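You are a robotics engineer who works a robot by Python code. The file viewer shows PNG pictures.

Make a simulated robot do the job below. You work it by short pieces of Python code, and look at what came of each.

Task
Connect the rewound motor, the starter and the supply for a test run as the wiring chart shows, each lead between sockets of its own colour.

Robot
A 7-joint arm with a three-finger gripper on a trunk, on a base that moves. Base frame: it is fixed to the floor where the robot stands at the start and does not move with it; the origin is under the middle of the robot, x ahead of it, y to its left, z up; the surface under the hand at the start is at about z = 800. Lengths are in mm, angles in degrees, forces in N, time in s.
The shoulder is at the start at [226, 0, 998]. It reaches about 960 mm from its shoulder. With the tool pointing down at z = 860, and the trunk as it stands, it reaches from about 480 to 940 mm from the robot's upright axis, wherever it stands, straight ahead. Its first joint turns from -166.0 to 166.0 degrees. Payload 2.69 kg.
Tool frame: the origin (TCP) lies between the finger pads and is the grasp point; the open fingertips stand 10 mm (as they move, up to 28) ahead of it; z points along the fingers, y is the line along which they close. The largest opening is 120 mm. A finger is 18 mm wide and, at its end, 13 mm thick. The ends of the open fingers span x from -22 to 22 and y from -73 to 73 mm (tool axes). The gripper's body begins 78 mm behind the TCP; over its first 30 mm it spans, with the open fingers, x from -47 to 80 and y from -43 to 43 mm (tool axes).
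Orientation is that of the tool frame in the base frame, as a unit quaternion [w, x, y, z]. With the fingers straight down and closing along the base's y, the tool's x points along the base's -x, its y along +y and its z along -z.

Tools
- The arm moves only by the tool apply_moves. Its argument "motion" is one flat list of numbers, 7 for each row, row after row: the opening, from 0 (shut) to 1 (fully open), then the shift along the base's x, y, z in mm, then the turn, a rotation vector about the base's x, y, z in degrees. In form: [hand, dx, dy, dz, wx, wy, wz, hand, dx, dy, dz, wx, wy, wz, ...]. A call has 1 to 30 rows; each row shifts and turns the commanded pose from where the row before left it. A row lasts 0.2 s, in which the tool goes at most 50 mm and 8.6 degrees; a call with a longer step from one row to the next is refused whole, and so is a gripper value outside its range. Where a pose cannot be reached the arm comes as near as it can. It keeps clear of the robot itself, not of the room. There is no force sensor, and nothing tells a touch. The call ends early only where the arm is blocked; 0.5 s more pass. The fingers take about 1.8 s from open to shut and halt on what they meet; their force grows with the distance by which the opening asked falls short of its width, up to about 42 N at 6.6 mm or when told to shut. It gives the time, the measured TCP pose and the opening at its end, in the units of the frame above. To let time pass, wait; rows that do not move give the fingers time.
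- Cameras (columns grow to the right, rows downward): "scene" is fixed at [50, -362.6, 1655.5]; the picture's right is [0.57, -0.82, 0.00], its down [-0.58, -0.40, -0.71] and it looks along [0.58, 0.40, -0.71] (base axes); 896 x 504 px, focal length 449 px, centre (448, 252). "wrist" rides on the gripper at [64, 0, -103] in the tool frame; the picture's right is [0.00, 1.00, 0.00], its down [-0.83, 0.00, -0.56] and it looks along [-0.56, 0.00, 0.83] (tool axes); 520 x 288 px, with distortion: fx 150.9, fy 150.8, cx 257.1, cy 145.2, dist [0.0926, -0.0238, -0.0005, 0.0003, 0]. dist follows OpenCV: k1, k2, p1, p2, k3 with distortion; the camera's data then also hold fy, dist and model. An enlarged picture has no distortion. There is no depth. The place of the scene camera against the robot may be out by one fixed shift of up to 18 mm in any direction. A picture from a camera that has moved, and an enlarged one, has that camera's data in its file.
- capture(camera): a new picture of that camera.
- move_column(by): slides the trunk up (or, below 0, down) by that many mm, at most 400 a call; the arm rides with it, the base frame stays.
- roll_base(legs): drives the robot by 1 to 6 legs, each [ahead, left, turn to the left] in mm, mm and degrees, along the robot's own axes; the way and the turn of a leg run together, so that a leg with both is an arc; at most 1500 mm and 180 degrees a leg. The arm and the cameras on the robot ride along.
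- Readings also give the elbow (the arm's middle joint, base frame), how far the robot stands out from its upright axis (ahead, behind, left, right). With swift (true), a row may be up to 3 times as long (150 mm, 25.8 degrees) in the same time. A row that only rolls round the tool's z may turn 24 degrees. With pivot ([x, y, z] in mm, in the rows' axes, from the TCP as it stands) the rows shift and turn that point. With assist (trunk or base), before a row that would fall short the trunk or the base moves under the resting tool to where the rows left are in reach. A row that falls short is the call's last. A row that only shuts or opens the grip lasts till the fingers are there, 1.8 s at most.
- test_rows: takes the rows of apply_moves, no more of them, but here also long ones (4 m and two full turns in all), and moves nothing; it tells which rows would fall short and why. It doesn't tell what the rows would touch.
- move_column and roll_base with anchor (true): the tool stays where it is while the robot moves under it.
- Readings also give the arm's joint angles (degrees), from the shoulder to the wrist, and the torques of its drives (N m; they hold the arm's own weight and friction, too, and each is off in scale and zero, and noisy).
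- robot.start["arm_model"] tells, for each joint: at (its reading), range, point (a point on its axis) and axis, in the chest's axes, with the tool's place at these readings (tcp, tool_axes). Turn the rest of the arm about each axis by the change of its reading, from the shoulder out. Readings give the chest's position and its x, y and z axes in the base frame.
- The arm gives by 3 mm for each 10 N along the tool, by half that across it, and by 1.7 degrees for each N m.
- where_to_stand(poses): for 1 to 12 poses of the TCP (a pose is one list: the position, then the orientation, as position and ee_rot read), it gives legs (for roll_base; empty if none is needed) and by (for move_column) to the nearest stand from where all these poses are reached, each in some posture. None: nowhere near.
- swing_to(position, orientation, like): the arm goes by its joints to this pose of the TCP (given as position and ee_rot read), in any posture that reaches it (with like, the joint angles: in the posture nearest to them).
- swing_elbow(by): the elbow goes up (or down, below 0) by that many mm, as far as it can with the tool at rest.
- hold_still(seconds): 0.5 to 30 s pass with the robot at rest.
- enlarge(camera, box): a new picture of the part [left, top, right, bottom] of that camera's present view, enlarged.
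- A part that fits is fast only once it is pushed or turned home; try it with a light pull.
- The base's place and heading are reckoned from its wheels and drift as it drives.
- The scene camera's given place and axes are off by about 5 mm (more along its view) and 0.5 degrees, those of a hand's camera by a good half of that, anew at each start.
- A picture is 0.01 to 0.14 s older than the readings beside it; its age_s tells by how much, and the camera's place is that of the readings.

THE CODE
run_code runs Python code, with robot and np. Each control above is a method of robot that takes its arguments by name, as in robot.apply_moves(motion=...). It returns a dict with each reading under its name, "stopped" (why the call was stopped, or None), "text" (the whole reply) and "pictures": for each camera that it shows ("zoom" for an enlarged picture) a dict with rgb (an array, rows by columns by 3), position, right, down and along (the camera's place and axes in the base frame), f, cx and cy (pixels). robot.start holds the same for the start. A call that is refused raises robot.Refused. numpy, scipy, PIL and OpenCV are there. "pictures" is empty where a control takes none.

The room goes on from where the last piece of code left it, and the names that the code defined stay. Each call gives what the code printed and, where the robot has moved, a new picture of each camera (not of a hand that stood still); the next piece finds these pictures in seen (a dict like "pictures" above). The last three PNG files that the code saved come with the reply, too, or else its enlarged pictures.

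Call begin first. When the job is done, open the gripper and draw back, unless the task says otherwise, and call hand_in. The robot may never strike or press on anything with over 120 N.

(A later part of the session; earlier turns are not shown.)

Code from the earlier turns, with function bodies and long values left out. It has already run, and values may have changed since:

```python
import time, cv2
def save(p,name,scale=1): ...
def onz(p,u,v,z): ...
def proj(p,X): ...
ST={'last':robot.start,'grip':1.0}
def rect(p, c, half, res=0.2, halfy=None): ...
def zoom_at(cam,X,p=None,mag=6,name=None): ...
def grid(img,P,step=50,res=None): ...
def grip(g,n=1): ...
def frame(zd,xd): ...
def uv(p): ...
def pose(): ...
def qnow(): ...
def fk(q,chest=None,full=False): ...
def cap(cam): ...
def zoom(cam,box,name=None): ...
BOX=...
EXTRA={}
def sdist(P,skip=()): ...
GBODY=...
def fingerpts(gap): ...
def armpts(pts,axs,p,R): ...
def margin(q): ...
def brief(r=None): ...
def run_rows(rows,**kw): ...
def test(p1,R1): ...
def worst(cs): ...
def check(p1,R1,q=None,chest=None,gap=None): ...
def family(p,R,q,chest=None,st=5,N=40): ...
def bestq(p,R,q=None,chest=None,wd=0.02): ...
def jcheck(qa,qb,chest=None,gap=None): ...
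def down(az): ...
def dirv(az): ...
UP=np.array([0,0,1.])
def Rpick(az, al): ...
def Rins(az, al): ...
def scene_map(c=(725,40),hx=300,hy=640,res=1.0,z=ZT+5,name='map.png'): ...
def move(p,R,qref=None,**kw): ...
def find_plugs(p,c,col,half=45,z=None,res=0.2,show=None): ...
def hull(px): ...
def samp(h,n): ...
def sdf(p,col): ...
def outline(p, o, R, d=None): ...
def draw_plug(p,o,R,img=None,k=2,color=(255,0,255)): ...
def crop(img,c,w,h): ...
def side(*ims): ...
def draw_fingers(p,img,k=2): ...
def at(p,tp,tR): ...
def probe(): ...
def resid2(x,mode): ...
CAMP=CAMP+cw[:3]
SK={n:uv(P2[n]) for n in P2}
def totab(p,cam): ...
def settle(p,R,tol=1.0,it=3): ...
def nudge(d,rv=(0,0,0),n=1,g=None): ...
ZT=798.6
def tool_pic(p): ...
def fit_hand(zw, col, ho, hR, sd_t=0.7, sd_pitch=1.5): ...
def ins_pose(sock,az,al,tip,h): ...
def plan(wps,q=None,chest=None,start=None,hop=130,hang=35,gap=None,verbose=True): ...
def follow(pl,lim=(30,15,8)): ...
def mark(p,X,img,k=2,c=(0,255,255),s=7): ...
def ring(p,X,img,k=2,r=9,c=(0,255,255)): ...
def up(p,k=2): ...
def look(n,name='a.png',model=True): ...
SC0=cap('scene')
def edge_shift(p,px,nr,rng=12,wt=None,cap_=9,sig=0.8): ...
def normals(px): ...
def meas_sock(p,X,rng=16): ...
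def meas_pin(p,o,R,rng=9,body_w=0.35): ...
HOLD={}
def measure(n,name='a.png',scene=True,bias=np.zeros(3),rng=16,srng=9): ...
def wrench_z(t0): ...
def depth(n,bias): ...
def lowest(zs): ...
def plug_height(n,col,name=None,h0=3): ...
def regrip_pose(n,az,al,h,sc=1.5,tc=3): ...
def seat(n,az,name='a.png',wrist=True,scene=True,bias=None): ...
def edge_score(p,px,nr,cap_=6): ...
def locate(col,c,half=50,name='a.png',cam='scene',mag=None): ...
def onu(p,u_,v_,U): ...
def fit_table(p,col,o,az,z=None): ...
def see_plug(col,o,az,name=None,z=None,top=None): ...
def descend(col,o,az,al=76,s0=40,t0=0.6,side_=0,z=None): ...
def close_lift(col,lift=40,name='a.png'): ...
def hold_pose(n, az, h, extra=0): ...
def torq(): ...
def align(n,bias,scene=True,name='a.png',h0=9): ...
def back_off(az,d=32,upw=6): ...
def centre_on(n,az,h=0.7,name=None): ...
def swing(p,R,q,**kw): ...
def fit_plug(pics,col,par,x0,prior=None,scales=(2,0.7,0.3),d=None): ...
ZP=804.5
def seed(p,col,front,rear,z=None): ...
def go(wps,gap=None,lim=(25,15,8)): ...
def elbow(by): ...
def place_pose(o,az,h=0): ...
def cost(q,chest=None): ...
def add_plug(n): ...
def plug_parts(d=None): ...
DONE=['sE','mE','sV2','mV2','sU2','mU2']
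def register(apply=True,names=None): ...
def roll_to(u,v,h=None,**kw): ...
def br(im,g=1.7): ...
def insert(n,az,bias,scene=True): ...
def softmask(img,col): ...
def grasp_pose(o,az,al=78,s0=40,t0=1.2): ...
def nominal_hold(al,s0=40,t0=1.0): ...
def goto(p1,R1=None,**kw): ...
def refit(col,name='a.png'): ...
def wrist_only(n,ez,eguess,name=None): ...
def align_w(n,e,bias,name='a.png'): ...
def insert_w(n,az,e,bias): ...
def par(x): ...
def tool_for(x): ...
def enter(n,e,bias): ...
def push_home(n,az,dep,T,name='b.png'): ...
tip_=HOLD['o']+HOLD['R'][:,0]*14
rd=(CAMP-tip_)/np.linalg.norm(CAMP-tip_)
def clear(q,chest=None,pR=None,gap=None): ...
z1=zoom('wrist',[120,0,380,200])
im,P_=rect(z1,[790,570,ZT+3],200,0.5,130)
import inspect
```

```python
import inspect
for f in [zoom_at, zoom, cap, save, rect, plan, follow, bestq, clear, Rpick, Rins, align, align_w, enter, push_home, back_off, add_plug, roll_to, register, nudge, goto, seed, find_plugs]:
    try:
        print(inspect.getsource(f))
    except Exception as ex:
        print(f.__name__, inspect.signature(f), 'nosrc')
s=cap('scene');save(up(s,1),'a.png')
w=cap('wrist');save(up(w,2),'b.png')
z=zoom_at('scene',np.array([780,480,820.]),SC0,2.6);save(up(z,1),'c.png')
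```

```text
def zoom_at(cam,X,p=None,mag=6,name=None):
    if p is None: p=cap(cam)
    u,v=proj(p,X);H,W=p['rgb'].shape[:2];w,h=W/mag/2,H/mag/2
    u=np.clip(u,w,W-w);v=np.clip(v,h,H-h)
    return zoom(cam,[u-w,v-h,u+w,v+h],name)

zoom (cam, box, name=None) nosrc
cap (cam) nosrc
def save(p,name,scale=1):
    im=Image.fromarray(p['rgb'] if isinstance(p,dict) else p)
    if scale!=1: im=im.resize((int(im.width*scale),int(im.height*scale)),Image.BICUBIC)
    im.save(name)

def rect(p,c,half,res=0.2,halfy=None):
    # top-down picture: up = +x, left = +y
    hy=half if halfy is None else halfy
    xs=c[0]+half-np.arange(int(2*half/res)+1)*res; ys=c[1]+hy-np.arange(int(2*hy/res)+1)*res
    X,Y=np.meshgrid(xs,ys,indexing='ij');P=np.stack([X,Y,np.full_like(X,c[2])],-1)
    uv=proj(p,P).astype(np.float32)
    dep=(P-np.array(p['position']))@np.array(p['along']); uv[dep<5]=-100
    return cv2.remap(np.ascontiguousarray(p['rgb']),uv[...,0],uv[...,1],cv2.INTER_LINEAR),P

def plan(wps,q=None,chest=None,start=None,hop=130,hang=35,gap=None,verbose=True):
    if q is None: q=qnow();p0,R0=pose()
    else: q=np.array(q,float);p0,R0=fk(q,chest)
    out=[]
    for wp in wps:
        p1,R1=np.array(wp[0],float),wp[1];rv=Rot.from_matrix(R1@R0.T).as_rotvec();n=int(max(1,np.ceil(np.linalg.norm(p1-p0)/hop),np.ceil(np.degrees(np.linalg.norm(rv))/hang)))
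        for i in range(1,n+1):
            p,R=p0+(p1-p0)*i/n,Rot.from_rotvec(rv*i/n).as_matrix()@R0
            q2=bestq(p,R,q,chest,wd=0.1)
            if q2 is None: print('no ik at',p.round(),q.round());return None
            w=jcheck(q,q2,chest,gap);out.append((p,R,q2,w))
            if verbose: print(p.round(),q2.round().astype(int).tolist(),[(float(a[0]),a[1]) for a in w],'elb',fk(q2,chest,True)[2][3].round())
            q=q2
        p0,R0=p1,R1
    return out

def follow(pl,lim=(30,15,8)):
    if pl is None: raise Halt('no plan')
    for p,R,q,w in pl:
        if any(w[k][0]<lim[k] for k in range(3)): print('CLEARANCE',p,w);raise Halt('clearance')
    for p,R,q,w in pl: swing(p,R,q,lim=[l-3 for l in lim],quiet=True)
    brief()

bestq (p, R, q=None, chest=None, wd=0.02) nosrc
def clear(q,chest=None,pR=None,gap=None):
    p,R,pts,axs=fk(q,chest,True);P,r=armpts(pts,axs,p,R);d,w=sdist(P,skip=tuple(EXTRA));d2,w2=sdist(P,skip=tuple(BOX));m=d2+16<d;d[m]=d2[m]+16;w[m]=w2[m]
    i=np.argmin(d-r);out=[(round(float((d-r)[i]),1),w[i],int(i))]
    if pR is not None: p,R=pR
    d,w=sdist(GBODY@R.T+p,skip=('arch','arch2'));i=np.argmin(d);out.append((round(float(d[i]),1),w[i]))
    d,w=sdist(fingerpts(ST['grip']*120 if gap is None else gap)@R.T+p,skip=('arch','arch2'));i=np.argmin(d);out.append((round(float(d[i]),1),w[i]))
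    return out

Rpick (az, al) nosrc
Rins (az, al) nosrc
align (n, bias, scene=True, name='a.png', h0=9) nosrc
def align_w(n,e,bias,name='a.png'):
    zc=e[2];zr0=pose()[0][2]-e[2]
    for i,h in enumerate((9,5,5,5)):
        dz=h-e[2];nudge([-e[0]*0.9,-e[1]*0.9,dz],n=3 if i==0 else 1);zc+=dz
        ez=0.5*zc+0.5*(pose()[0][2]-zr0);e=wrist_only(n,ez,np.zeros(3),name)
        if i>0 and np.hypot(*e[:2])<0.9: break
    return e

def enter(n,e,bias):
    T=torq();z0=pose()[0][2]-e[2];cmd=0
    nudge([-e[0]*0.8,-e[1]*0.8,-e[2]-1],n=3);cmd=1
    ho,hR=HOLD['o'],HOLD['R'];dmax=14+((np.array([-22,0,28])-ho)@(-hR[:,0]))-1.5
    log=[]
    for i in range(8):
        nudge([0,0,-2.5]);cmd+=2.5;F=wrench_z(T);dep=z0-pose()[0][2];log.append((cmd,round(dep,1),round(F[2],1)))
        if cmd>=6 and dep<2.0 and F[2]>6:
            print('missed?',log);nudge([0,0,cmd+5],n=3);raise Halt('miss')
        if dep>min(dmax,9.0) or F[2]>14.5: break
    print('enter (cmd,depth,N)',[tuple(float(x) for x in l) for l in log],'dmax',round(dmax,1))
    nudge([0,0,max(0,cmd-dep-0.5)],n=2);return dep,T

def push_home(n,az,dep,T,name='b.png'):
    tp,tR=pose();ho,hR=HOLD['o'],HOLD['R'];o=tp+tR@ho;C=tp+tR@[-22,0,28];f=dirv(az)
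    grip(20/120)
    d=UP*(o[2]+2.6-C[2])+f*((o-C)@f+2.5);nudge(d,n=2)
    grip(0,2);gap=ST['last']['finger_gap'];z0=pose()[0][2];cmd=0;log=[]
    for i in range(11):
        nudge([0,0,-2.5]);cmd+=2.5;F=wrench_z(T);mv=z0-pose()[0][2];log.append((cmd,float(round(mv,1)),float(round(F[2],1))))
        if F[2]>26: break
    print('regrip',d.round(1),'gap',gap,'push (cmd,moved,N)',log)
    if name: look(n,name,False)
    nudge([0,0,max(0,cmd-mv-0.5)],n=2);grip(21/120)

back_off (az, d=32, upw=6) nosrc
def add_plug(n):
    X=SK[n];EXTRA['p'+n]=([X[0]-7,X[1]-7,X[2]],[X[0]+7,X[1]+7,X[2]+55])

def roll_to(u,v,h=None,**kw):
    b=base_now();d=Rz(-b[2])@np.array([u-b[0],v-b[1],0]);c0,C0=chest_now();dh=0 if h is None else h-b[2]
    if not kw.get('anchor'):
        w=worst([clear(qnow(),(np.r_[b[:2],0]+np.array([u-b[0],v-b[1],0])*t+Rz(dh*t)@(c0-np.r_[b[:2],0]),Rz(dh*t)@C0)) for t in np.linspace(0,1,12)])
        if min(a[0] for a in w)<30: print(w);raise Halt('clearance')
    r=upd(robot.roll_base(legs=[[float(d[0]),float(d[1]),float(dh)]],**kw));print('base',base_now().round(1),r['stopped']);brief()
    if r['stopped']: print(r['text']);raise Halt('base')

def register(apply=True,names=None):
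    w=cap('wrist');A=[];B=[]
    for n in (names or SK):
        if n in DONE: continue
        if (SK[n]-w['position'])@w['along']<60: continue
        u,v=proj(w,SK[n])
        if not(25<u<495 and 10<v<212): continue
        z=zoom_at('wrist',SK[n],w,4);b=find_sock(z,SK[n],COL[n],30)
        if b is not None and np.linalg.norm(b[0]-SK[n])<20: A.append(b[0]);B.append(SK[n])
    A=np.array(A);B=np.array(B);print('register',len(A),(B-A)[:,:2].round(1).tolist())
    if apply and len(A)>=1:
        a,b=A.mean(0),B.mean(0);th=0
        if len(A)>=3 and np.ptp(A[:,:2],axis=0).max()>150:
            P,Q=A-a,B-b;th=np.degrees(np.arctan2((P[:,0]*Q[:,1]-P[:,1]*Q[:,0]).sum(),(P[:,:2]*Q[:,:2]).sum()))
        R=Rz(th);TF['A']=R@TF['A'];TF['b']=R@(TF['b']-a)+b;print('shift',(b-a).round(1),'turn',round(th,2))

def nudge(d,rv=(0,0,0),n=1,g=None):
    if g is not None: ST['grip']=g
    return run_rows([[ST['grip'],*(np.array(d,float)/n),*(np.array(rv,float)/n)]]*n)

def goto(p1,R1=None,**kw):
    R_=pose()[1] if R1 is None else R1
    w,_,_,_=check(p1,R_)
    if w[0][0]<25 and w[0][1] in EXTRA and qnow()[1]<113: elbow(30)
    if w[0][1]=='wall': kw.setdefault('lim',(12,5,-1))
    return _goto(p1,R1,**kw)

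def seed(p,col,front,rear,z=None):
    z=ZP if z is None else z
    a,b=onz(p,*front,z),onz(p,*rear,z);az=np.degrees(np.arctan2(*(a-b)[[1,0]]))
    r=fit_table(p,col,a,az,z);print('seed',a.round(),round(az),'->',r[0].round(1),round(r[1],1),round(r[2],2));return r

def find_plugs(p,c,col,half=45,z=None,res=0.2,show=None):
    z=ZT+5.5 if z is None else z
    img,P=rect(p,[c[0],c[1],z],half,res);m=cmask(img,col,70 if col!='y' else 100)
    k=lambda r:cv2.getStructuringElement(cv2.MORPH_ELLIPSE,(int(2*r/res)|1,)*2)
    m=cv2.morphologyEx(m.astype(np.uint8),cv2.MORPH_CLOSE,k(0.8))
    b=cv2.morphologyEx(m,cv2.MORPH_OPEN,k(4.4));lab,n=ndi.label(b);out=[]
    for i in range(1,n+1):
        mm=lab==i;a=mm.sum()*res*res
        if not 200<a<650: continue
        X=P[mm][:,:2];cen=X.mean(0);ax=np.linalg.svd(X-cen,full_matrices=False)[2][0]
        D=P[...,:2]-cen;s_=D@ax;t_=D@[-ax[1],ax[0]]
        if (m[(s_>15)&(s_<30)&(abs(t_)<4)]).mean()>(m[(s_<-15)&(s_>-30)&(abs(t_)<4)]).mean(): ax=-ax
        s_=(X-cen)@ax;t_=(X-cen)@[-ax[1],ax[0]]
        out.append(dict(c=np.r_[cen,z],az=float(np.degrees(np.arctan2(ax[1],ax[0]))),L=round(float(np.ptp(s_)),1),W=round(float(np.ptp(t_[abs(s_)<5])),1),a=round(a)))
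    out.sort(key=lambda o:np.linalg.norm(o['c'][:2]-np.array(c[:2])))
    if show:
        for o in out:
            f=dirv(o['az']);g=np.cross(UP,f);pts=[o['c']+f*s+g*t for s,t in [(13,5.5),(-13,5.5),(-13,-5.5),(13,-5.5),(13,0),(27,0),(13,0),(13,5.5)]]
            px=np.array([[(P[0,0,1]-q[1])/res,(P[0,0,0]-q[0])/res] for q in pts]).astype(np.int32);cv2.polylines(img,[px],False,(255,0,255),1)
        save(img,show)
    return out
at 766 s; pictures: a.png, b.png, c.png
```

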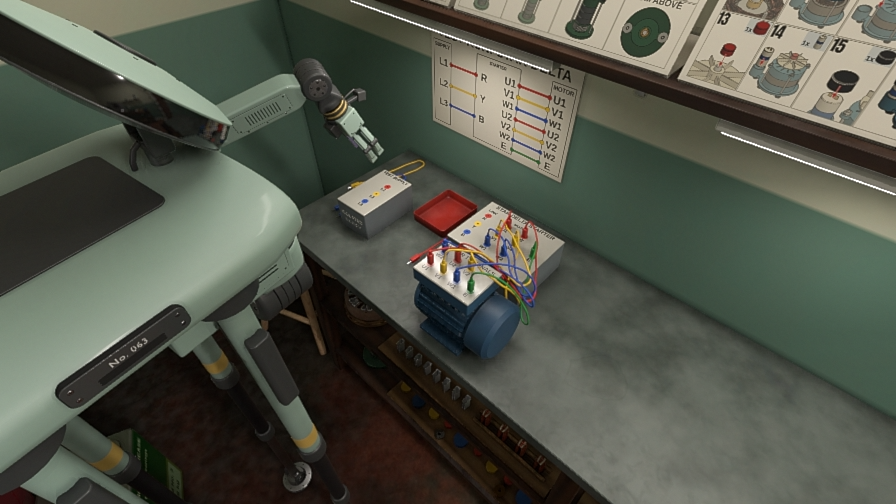

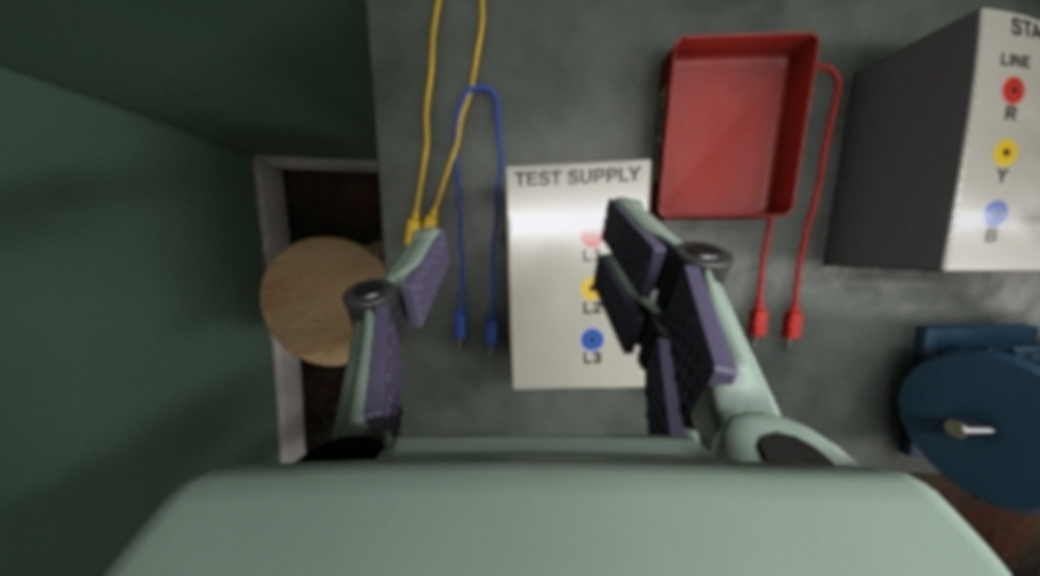

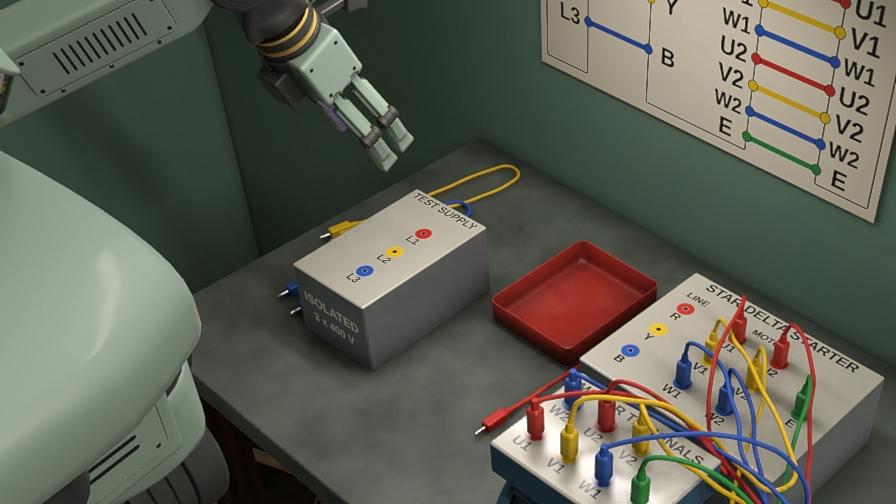

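```python
c=locate('r',[635,265],40,'a.png')
c2=locate('r',[635,245],50,'b.png',cam='wrist',mag=4)
print(BOX.keys(), EXTRA.keys())
print(ST['pick'],HOLD)
for o,az in [(np.array([622,265,ZP]),180),(np.array([622,230,ZP]),180)]:
    for lean in (0,10,-10,15,-15):
        ST['lean']=lean
        gp,gR=grasp_pose(o,az,76);q=bestq(gp,gR,qnow())
        print(o,lean,gp.round(),None if q is None else (q.round().tolist(),clear(q,pR=(gp,gR),gap=24)))
ST['lean']=0
for n,azs in [('R',(-45,-60,-75)),('Y',(-45,-60,-75)),('B',(-45,-60,-75)),('L1',(-35,-50,-65)),('L2',(-35,-50,-65)),('L3',(-35,-50,-65))]:
    for az in azs:
        p,R=hold_pose(n,az,-14,0.7);q=bestq(p,R,qnow())
        print(n,az,p.round(),None if q is None else (q.round().tolist(),clear(q,pR=(p,R),gap=21)))
```

```text
[625.5 260.5 804.5] -181.4 0.9
[656.9 220.3 804.5] -135.8 0.76
[624.  259.5 804.5] -182.0 0.96
[621.9 227.1 804.5] 176.4 0.99
dict_keys(['table', 'wall', 'shelf', 'mterm', 'motor', 'shaft', 'starter', 'supply', 'tray', 'bracket']) dict_keys(['psE', 'pmE', 'psV2', 'pmV2', 'arch', 'psU2', 'pmU2', 'psW2', 'pmW2', 'psW1', 'pmW1', 'psV1', 'pmV1', 'psU1', 'pmU1', 'arch2'])
(76, 39.5, 0.6) {'o': array([-17.21,   0.42,  34.27]), 'R': array([[-0.97, -0.  , -0.24],
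       [-0.  ,  1.  ,  0.  ],
       [ 0.24,  0.  , -0.97]])}
[622.  265.  804.5] 0 [647. 265. 832.] ([-53.0, 99.0, 91.0, 118.0, 71.0, 93.0, -56.0], [(68.7, 'starter', 19), (24.8, 'starter'), (1.8, 'table')])
[622.  265.  804.5] 10 [647. 270. 832.] ([-59.0, 99.0, 91.0, 118.0, 65.0, 86.0, -48.0], [(86.7, 'starter', 19), (43.0, 'starter'), (0.6, 'table')])
[622.  265.  804.5] -10 [647. 260. 832.] ([-47.0, 104.0, 94.0, 118.0, 72.0, 95.0, -63.0], [(51.9, 'starter', 19), (6.8, 'starter'), (-2.5, 'table')])
[622.  265.  804.5] 15 [647. 272. 831.] ([-61.0, 101.0, 93.0, 117.0, 61.0, 82.0, -42.0], [(85.4, 'supply', 19), (52.0, 'starter'), (-1.5, 'table')])
[622.  265.  804.5] -15 [647. 258. 831.] ([-44.0, 105.0, 96.0, 118.0, 73.0, 97.0, -66.0], [(44.3, 'starter', 19), (2.6, 'starter'), (-4.5, 'table')])
[622.  230.  804.5] 0 [647. 230. 832.] ([-49.0, 100.0, 91.0, 118.0, 70.0, 91.0, -61.0], [(52.6, 'starter', 19), (13.2, 'starter'), (1.8, 'table')])
[622.  230.  804.5] 10 [647. 235. 832.] ([-54.0, 99.0, 92.0, 118.0, 65.0, 84.0, -52.0], [(63.7, 'starter', 19), (19.6, 'starter'), (0.6, 'table')])
[622.  230.  804.5] -10 [647. 225. 832.] ([-42.0, 104.0, 95.0, 117.0, 71.0, 94.0, -67.0], [(28.2, 'motor', 19), (4.6, 'starter'), (-2.5, 'table')])
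[622.  230.  804.5] 15 [647. 237. 831.] ([-57.0, 101.0, 94.0, 118.0, 61.0, 79.0, -47.0], [(70.2, 'starter', 19), (24.6, 'starter'), (-1.5, 'table')])
[622.  230.  804.5] -15 [647. 223. 831.] ([-38.0, 105.0, 96.0, 117.0, 71.0, 97.0, -70.0], [(14.7, 'motor', 19), (2.6, 'starter'), (-4.5, 'table')])
R -45 [804. 191. 914.] ([-70.0, 94.0, 102.0, 127.0, 145.0, 5.0, -52.0], [(43.6, 'supply', 14), (25.2, 'starter'), (-2.8, 'starter')])
R -60 [810. 195. 914.] ([-62.0, 109.0, 113.0, 115.0, -38.0, 24.0, 126.0], [(29.6, 'supply', 15), (48.3, 'starter'), (-2.8, 'starter')])
R -75 [817. 198. 914.] ([-54.0, 111.0, 118.0, 101.0, -26.0, 45.0, 117.0], [(27.0, 'supply', 15), (59.4, 'tray'), (-2.8, 'starter')])
Y -45 [762. 191. 914.] ([-76.0, 92.0, 101.0, 134.0, 144.0, 8.0, -49.0], [(45.2, 'supply', 14), (35.3, 'starter'), (-2.8, 'starter')])
Y -60 [768. 196. 914.] ([-69.0, 108.0, 110.0, 122.0, -34.0, 21.0, 125.0], [(29.4, 'supply', 15), (49.2, 'starter'), (-2.8, 'starter')])
Y -75 [775. 198. 914.] ([-61.0, 110.0, 115.0, 109.0, -23.0, 42.0, 117.0], [(27.0, 'supply', 15), (59.4, 'tray'), (-2.8, 'starter')])
B -45 [720. 191. 914.] ([-82.0, 91.0, 102.0, 141.0, 145.0, 9.0, -48.0], [(59.9, 'supply', 16), (62.9, 'starter'), (-2.8, 'starter')])
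B -60 [726. 196. 914.] ([-75.0, 106.0, 108.0, 130.0, -29.0, 18.0, 124.0], [(29.1, 'supply', 15), (67.2, 'starter'), (-2.8, 'starter')])
B -75 [733. 199. 914.] ([-68.0, 110.0, 112.0, 117.0, -21.0, 39.0, 117.0], [(26.9, 'supply', 15), (62.6, 'tray'), (-2.8, 'starter')])
L1 -35 [705. 471. 914.] ([-104.0, 99.0, 104.0, 118.0, -0.0, 29.0, 98.0], [(30.2, 'supply', 19), (1.9, 'supply'), (-2.4, 'supply')])
L1 -50 [710. 477. 914.] ([-97.0, 98.0, 105.0, 105.0, 1.0, 50.0, 99.0], [(48.9, 'supply', 19), (17.8, 'supply'), (-2.4, 'supply')])
L1 -65 [716. 481. 914.] ([-86.0, 99.0, 108.0, 90.0, 0.0, 69.0, 103.0], [(67.6, 'supply', 19), (23.3, 'supply'), (-2.4, 'supply')])
L2 -35 [663. 470. 914.] ([-112.0, 97.0, 103.0, 123.0, 6.0, 32.0, 94.0], [(47.6, 'supply', 19), (16.1, 'supply'), (-2.4, 'supply')])
L2 -50 [668. 475. 914.] ([-103.0, 99.0, 105.0, 110.0, 2.0, 51.0, 100.0], [(51.4, 'supply', 19), (18.7, 'supply'), (-2.4, 'supply')])
L2 -65 [674. 479. 914.] ([-93.0, 99.0, 107.0, 96.0, 2.0, 69.0, 103.0], [(66.6, 'supply', 19), (22.5, 'supply'), (-2.4, 'supply')])
L3 -35 [621. 469. 914.] ([-119.0, 97.0, 103.0, 126.0, 6.0, 35.0, 95.0], [(77.7, 'supply', 19), (39.3, 'supply'), (-2.4, 'supply')])
L3 -50 [626. 474. 914.] ([-110.0, 99.0, 105.0, 114.0, 4.0, 53.0, 100.0], [(69.3, 'supply', 19), (34.5, 'supply'), (-2.4, 'supply')])
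L3 -65 [632. 478. 914.] ([-100.0, 99.0, 106.0, 102.0, 4.0, 70.0, 104.0], [(69.2, 'supply', 19), (34.4, 'supply'), (-2.4, 'supply')])
at 766 s; pictures: a.png, b.png
```

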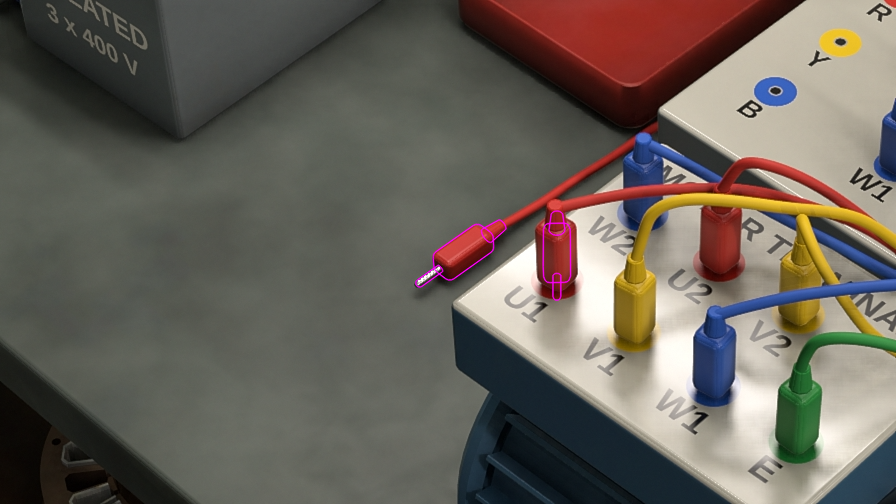

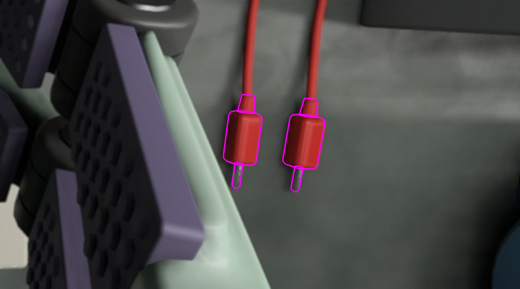

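```python
ST['lean']=6
col='r';o,az=np.array([621.9,227.1,ZP]),176.4
gp,gR=grasp_pose(o,az,76);grip(21/120)
go([(np.array([670,300,1000.]),gR),(gp-gR[:,2]*110,gR),(gp-gR[:,2]*45,gR)],lim=(25,15,8))
o,az,ql=see_plug(col,o,az,'a.png')
```

```text
clear [(40.8, 'shelf'), (58.3, 'motor'), (14.4, 'starter')] hops 4
t 771.4 p [658.  232.1 875.4] z [-0.24 -0.09 -0.97] x [ 0.97 -0.09 -0.24] gap 21.3 J [-51, 104, 87, 115, 62, 91, -51] elb 1114
plug [620.2 224.9 804.5] 176.8 roll -1 q 0.97
at 771 s; pictures: scene, wrist, a.png
```

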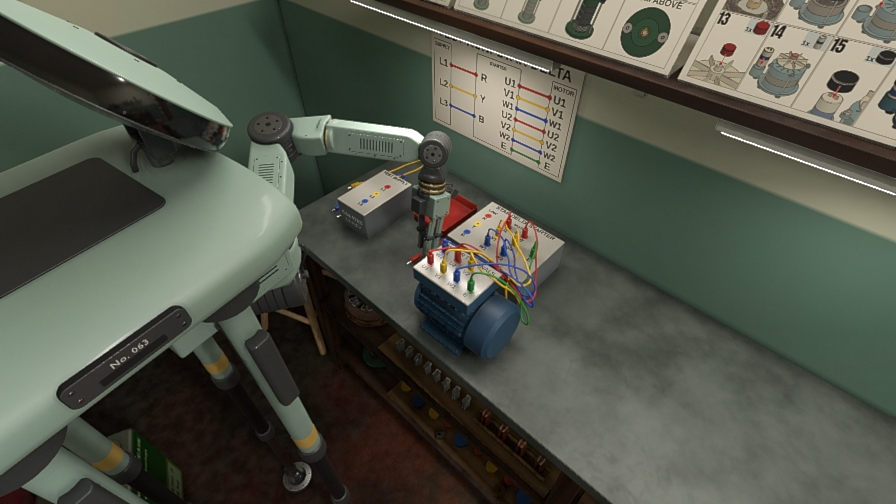

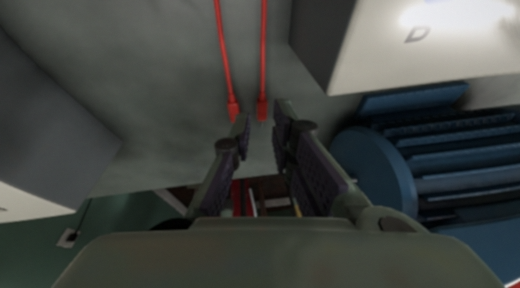

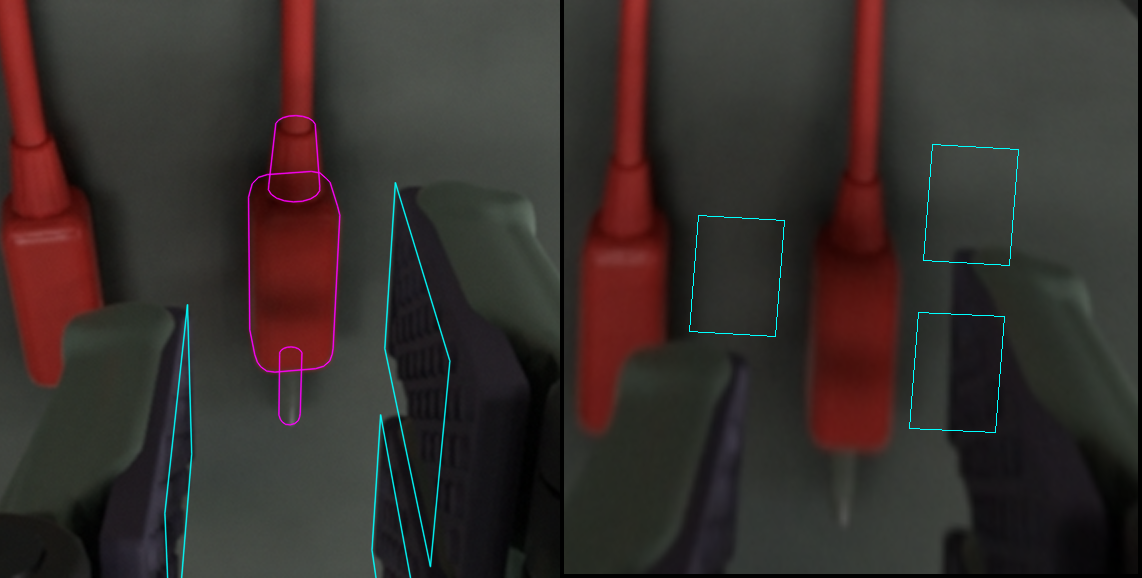

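```python
o,az=descend(col,o,az,s0=39.5);close_lift(col,name='a.png');ST['lean']=0
brief()
```

```text
plug [620.7 224.5 804.5] 176.9 roll -2 q 0.96
plug [619.9 224.8 804.5] 176.7 roll -4 q 0.99
left [-1.6  0.9 -0.7]
hold [-17.8  -0.5  32.5] q 0.81 pin [-0.57  0.2 ] 0.27 alpha 76.0 yaw -0.0
gap 13.0 13.0
t 776.0 p [645.5 227.8 871.9] z [-0.25 -0.09 -0.96] x [ 0.97 -0.08 -0.24] gap 13.0 J [-52, 104, 87, 118, 62, 89, -53] elb 1114
at 776 s; pictures: scene, wrist, a.png
```

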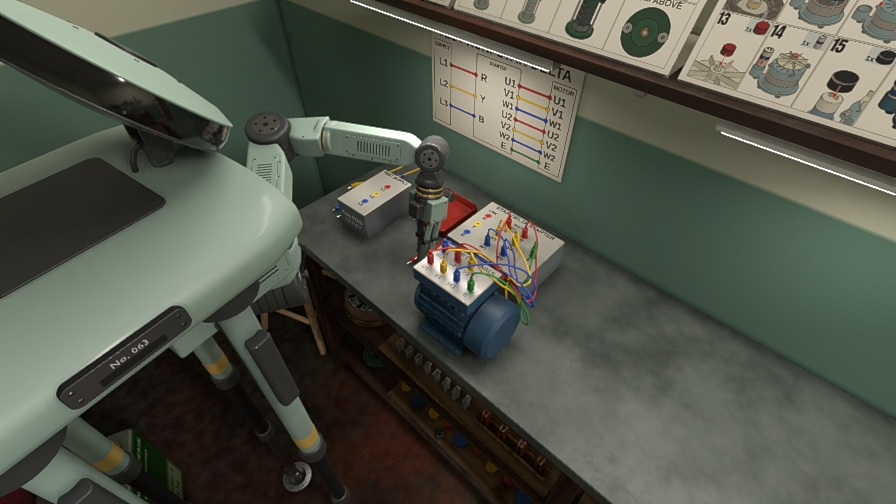

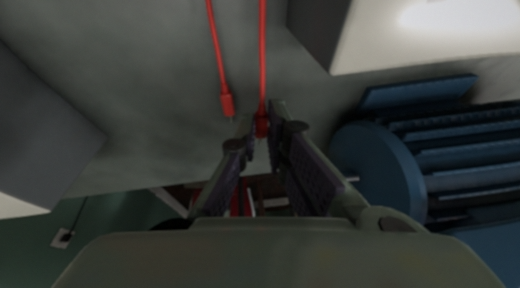

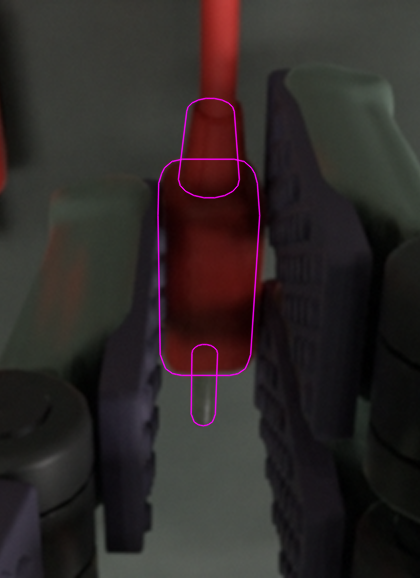

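```python
n='R'
tp,tR=pose()
for azI in (-55,-62):
    p,R=hold_pose(n,azI,22,0.7)
    print(azI)
    pl=plan([(np.array([660,250,980.]),tR),(np.array([760,240,1010.]),R),(p+[0,0,30],R),(p,R)])
```

```text
-55
[660. 250. 980.] [-52, 106, 74, 109, 54, 103, -51] [(63.0, 'shelf'), (65.4, 'motor'), (30.7, 'starter')] elb [ 476.  531. 1138.]
[693. 247. 990.] [-62, 96, 64, 120, 69, 88, -36] [(66.6, 'shelf'), (124.2, 'pmW2'), (68.4, 'starter')] elb [ 428.  574. 1083.]
[ 727.  243. 1000.] [-76, 95, 71, 127, 69, 54, -9] [(90.9, 'shelf'), (139.3, 'pmW2'), (74.5, 'starter')] elb [ 344.  602. 1073.]
[ 760.  240. 1010.] [-81, 95, 86, 125, 32, 24, 54] [(124.1, 'supply'), (117.1, 'supply'), (79.9, 'starter')] elb [ 316.  607. 1065.]
[808. 192. 980.] [-70, 98, 93, 120, 29, 16, 58] [(95.3, 'supply'), (90.2, 'starter'), (55.5, 'psU1')] elb [ 387.  591. 1075.]
[808. 192. 950.] [-69, 99, 99, 120, 9, 13, 80] [(64.7, 'supply'), (63.6, 'starter'), (33.2, 'starter')] elb [ 392.  588. 1082.]
-62
[660. 250. 980.] [-52, 106, 74, 109, 54, 103, -51] [(63.0, 'shelf'), (65.4, 'motor'), (30.7, 'starter')] elb [ 476.  531. 1138.]
[693. 247. 990.] [-62, 95, 64, 119, 68, 89, -33] [(66.4, 'shelf'), (124.3, 'pmW2'), (68.2, 'starter')] elb [ 430.  574. 1075.]
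[ 727.  243. 1000.] [-76, 97, 73, 124, 61, 54, 0] [(88.8, 'shelf'), (143.0, 'pmW2'), (75.3, 'starter')] elb [ 344.  601. 1081.]
[ 760.  240. 1010.] [-79, 96, 87, 119, 22, 33, 66] [(121.7, 'supply'), (114.7, 'supply'), (81.1, 'starter')] elb [ 331.  605. 1066.]
[811. 194. 980.] [-67, 101, 95, 114, 7, 25, 80] [(92.2, 'supply'), (95.3, 'starter'), (57.1, 'psU1')] elb [ 400.  583. 1092.]
[811. 194. 950.] [-66, 103, 102, 114, -7, 24, 96] [(62.3, 'supply'), (70.6, 'starter'), (33.2, 'starter')] elb [ 407.  578. 1104.]
at 776 s; pictures: none, as the robot has not moved
```

```python
azI=-64
p,R=hold_pose(n,azI,22,0.7)
go([(np.array([660,250,980.]),tR),(np.array([760,240,1010.]),R),(p+[0,0,30],R),(p,R)],lim=(18,15,5));refit(col,'a.png')
e,bias=measure(n,'b.png',bias=np.array([0.8,0.8,-1.5]),rng=24,srng=12)
```

```text
clear [(62.1, 'supply'), (65.4, 'motor'), (30.7, 'starter')] hops 6
t 784.3 p [812.8 194.5 950.2] z [ 0.42 -0.87 -0.25] x [ 0.11 -0.23  0.97] gap 12.3 J [-65, 103, 102, 112, -8, 27, 98] elb 1106
hold [-17.9  -0.2  32.5] q 0.93 pin [-0.39  0.45] 0.37 alpha 75.9 yaw 0.3
tip-sock [ 0.43  4.87 22.52] bias [-0.28  4.84 -0.05] scores 0.71 0.57 res [0.08 0.04]
at 784 s; pictures: scene, wrist, a.png, b.png
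```

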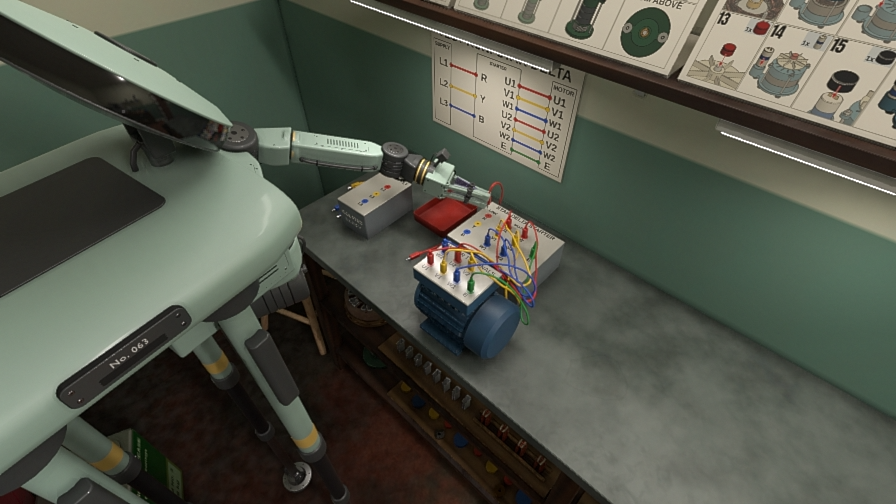

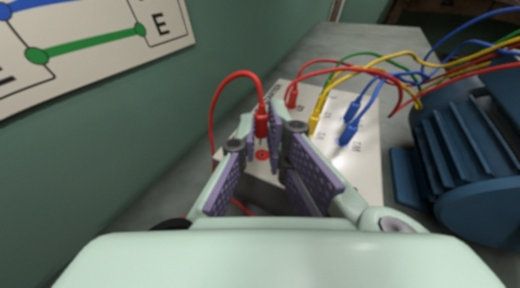

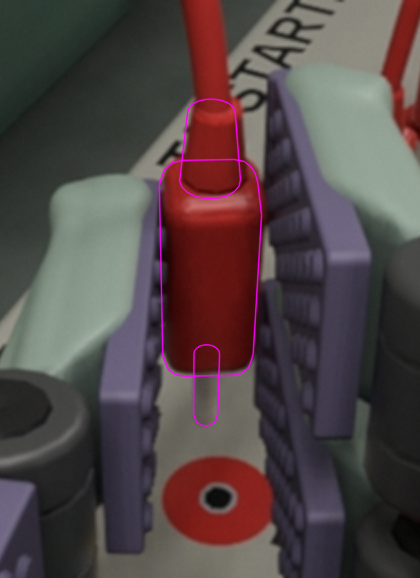

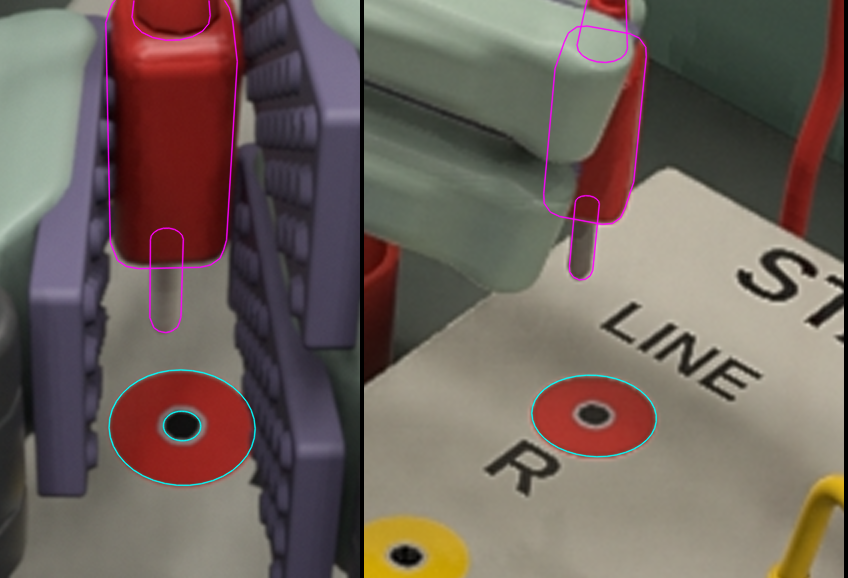

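```python
bias=insert(n,azI,bias)
nudge([-20,30,80],n=3)
c=locate('r',[635,262],40,'c.png')
```

```text
tip-sock [ 0.38  4.91 22.6 ] bias [-0.32  4.88  0.02] scores 0.74 0.57 res [-0.  0.]
tip-sock [ 0.33 -0.52  9.77] bias [1.12 5.23 0.02] scores 0.65 0.44 res [ 0.05 -0.04]
tip-sock [ 0.38 -0.6   4.88] bias [ 0.37  4.43 -0.56] scores 0.63 0.39 res [-0.05  0.02]
enter (cmd,depth,N) [(3.5, 4.8, 2.4), (6.0, 7.0, 3.1), (8.5, 8.7, 6.1), (11.0, 9.3, 8.7)] dmax 9.6
regrip [ 3.5 -7.1  5.5] gap 12.4 push (cmd,moved,N) [(2.5, 0.0, 5.4), (5.0, 0.2, 9.6), (7.5, 1.0, 10.5), (10.0, 1.0, 14.8), (12.5, 1.2, 20.6), (15.0, 1.3, 25.1), (17.5, 1.5, 29.5)]
R scene h 3.25 0.62 ring [-0.2  0.2] 0.82
R wrist h 2.75 0.51 ring [ 12.2 -14.2] 0.75
[634.6 270.4 804.5] 165.9 0.89
[657.3 220.6 804.5] -135.3 0.75
at 798 s; pictures: scene, wrist, a.png, b.png, c.png
```

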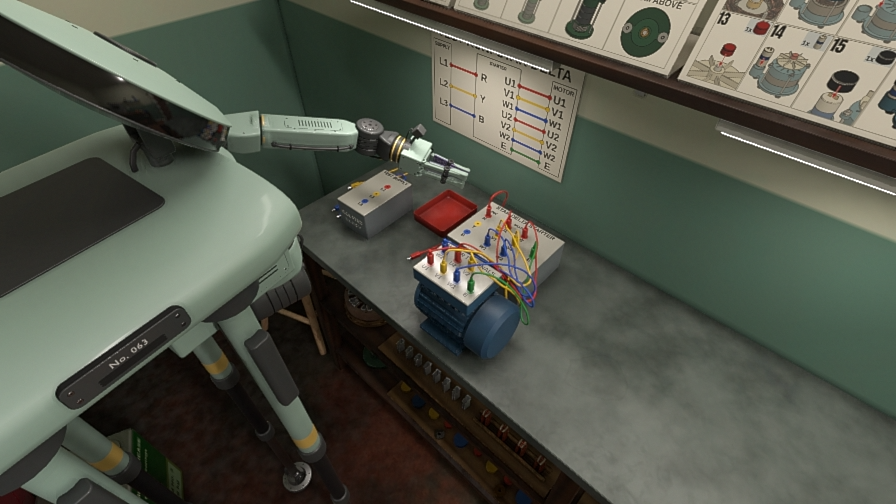

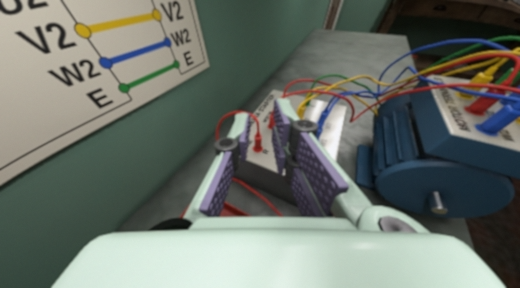

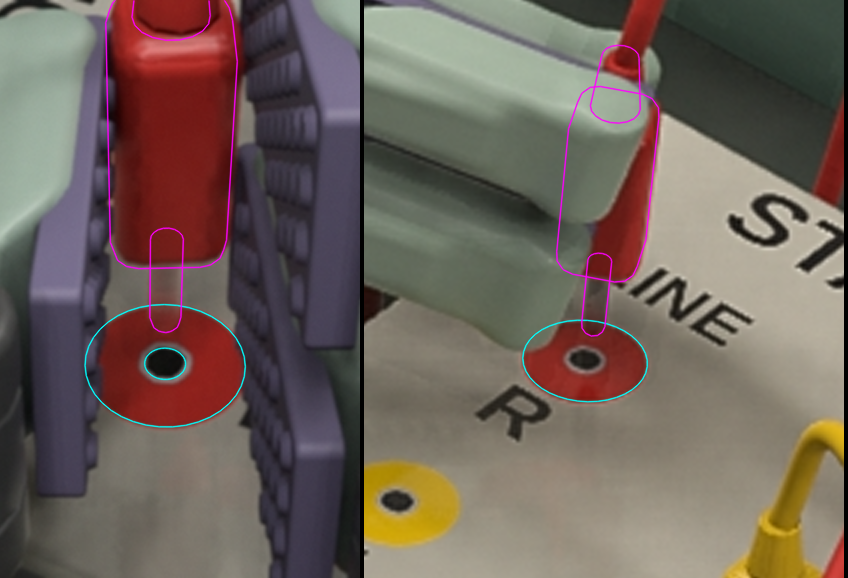

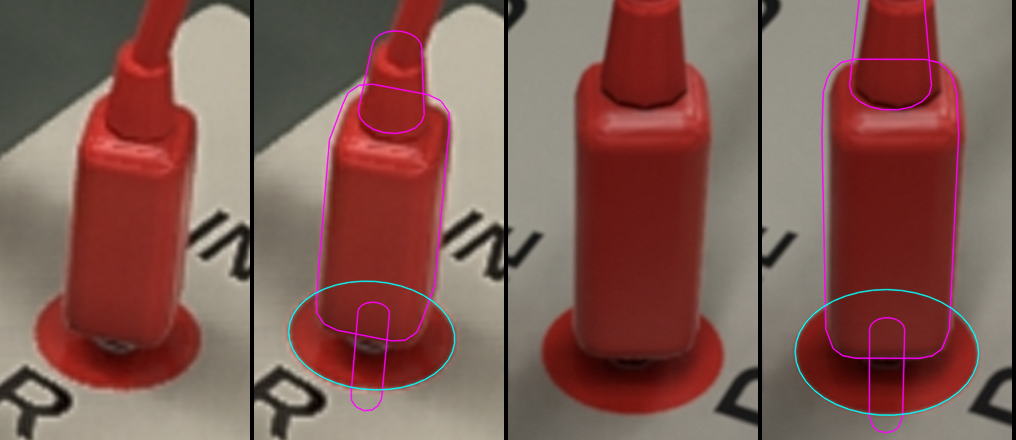

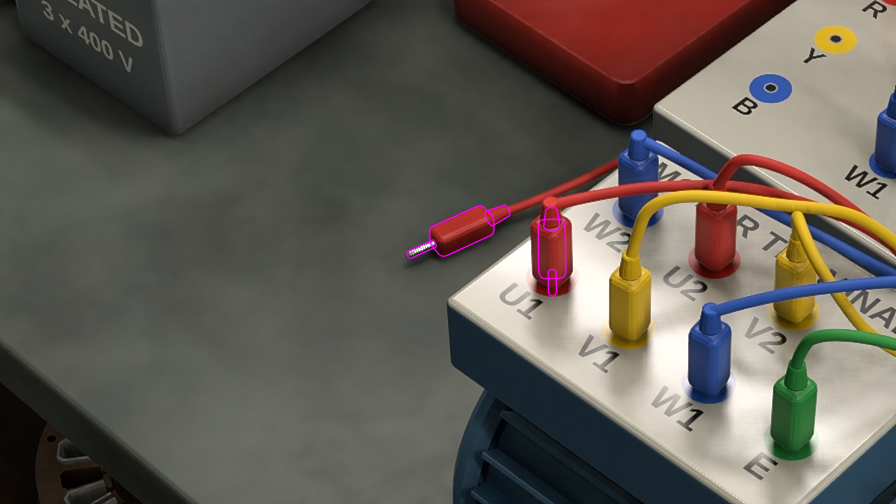

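```python
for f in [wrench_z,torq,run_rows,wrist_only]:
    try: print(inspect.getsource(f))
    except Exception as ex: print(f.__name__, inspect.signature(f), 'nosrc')
DONE.remove('R');EXTRA.pop('pR')
p,R=hold_pose('R',azI,-11,0.7);f_=dirv(azI)
pg=p-bias+np.array([3.5,-7.1,6.5]);print(pg,bias)
goto(pg-f_*32+UP*6,R)
seat('R',azI,'a.png')
look('R','b.png',False);
```

```text
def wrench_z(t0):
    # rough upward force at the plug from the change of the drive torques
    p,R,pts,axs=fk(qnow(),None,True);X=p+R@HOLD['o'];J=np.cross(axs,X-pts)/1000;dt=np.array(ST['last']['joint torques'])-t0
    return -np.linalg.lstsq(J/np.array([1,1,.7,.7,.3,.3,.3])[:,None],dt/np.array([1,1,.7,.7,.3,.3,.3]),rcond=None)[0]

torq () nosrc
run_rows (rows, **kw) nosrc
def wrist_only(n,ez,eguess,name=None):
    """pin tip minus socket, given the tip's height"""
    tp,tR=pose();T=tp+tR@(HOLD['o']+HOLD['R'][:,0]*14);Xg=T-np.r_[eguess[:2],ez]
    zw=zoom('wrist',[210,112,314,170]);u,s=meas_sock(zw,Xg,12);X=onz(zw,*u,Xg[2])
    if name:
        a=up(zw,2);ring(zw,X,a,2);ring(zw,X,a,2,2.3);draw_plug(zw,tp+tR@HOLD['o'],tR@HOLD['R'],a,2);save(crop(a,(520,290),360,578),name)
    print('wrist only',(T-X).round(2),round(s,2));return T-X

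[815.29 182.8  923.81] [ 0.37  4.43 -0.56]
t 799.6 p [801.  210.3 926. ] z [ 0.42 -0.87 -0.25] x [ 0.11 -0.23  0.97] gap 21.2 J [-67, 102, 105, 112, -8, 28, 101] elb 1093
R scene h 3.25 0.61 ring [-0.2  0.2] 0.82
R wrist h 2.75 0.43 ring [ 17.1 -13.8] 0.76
at 800 s; pictures: scene, wrist, a.png, b.png
```

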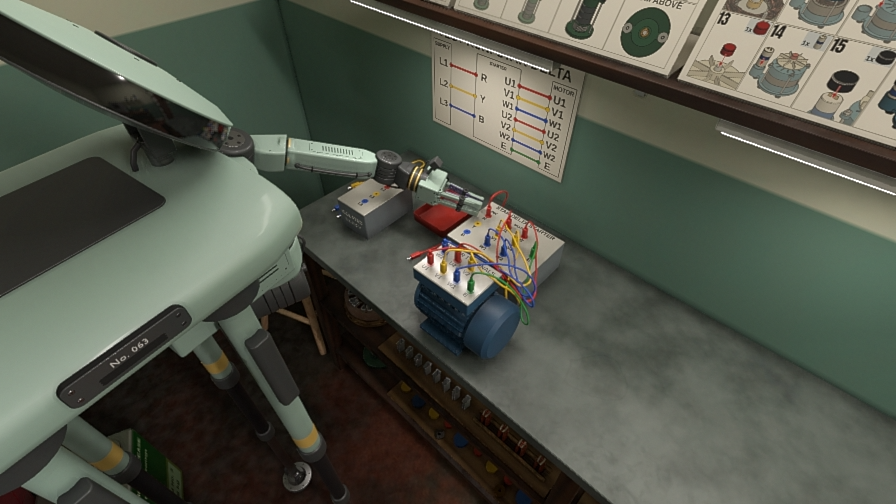

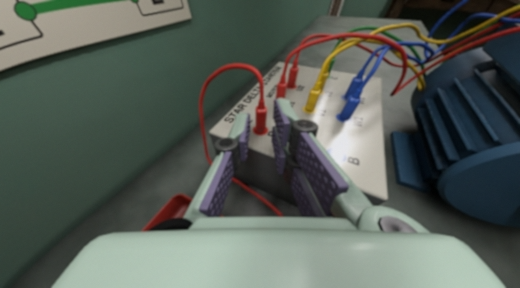

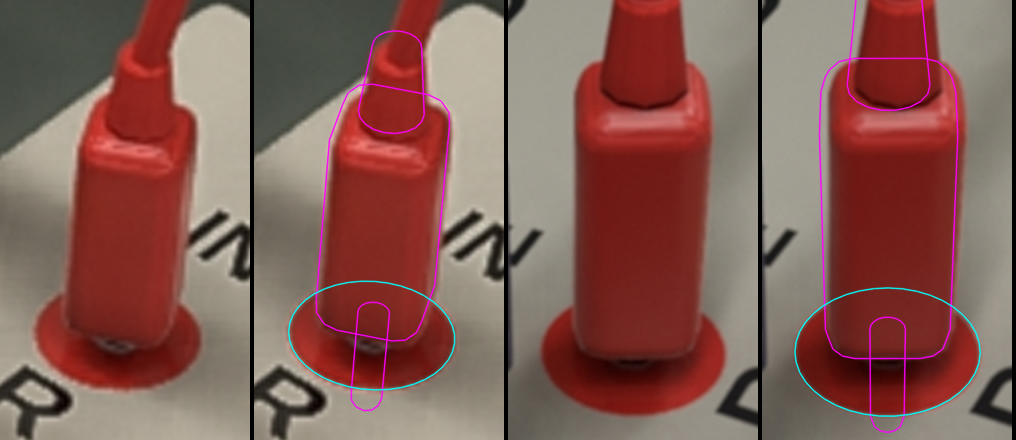

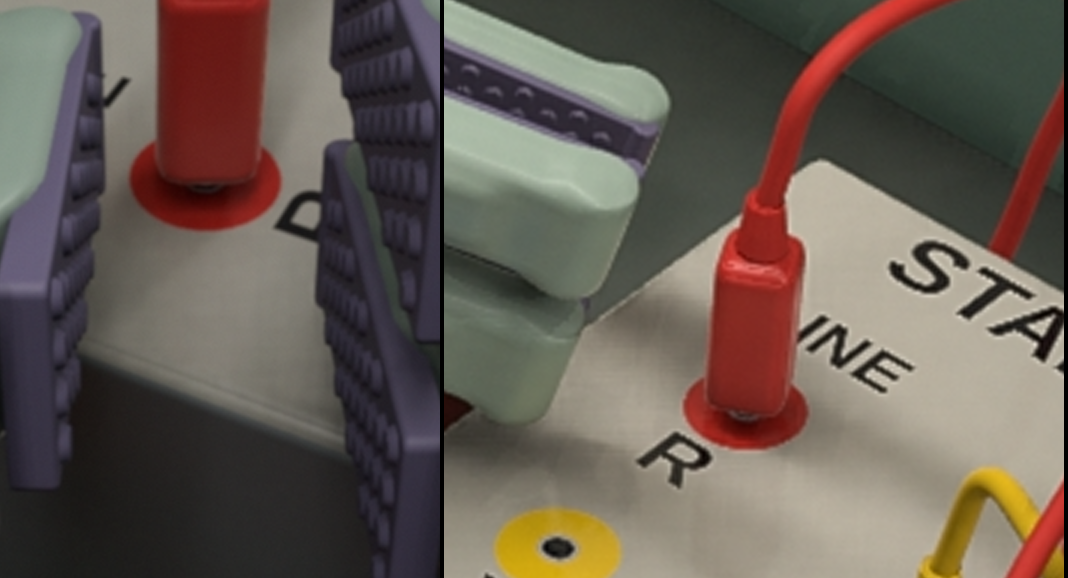

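```python
def centre_on(n,az,h=3):
    # lateral place of the socket ring against the hand's mid plane, from the wrist camera
    tp,tR=pose();X=SK[n]+bias_
    zw=zoom_at('wrist',X+[0,0,18],None,6)
    a=np.linspace(0,2*np.pi,64,endpoint=False);px=proj(zw,X+np.c_[np.cos(a),np.sin(a),0*a]*9);nr=normals(px)
    body,cone,pin=plug_parts();Rp=frame(dirv(az),[0,0,-1]);hb=hull(proj(zw,body@Rp.T+X)).astype(np.float32)
    m=np.array([cv2.pointPolygonTest(hb,(float(q[0]),float(q[1])),True)<-3 for q in px])
    d,s=edge_shift(zw,px[m],nr[m],18);u=proj(zw,X)+d;Xs=onz(zw,*u,X[2]);print('sock',Xs.round(1),'in tool',((Xs-tp)@tR).round(1),round(s,2));return Xs
bias_=-bias
Xs=centre_on('R',azI)
tp,tR=pose();g_=tR[:,1]
C=tp+tR@[-22,0,28]
d=UP*(Xs[2]+3+2.6-C[2])+f_*((Xs-C)@f_+2.5)+g_*((Xs-C)@g_);print(d)
nudge(d,n=3);brief()
T=torq()
look('R','a.png',False)
grip(0,2);print(ST['last']['finger_gap'],wrench_z(T).round(1))
look('R','b.png',False);
```

```text
sock [822.3 166.2 888.8] in tool [-23.7   0.2  56.8] 0.76
[ 12.94 -26.95  -3.31]
t 800.6 p [812.2 184.2 924.4] z [ 0.42 -0.87 -0.25] x [ 0.11 -0.23  0.97] gap 21.2 J [-63, 101, 105, 112, -8, 25, 100] elb 1090
12.4 [1.  0.7 0.4]
at 802 s; pictures: scene, wrist, a.png, b.png
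```

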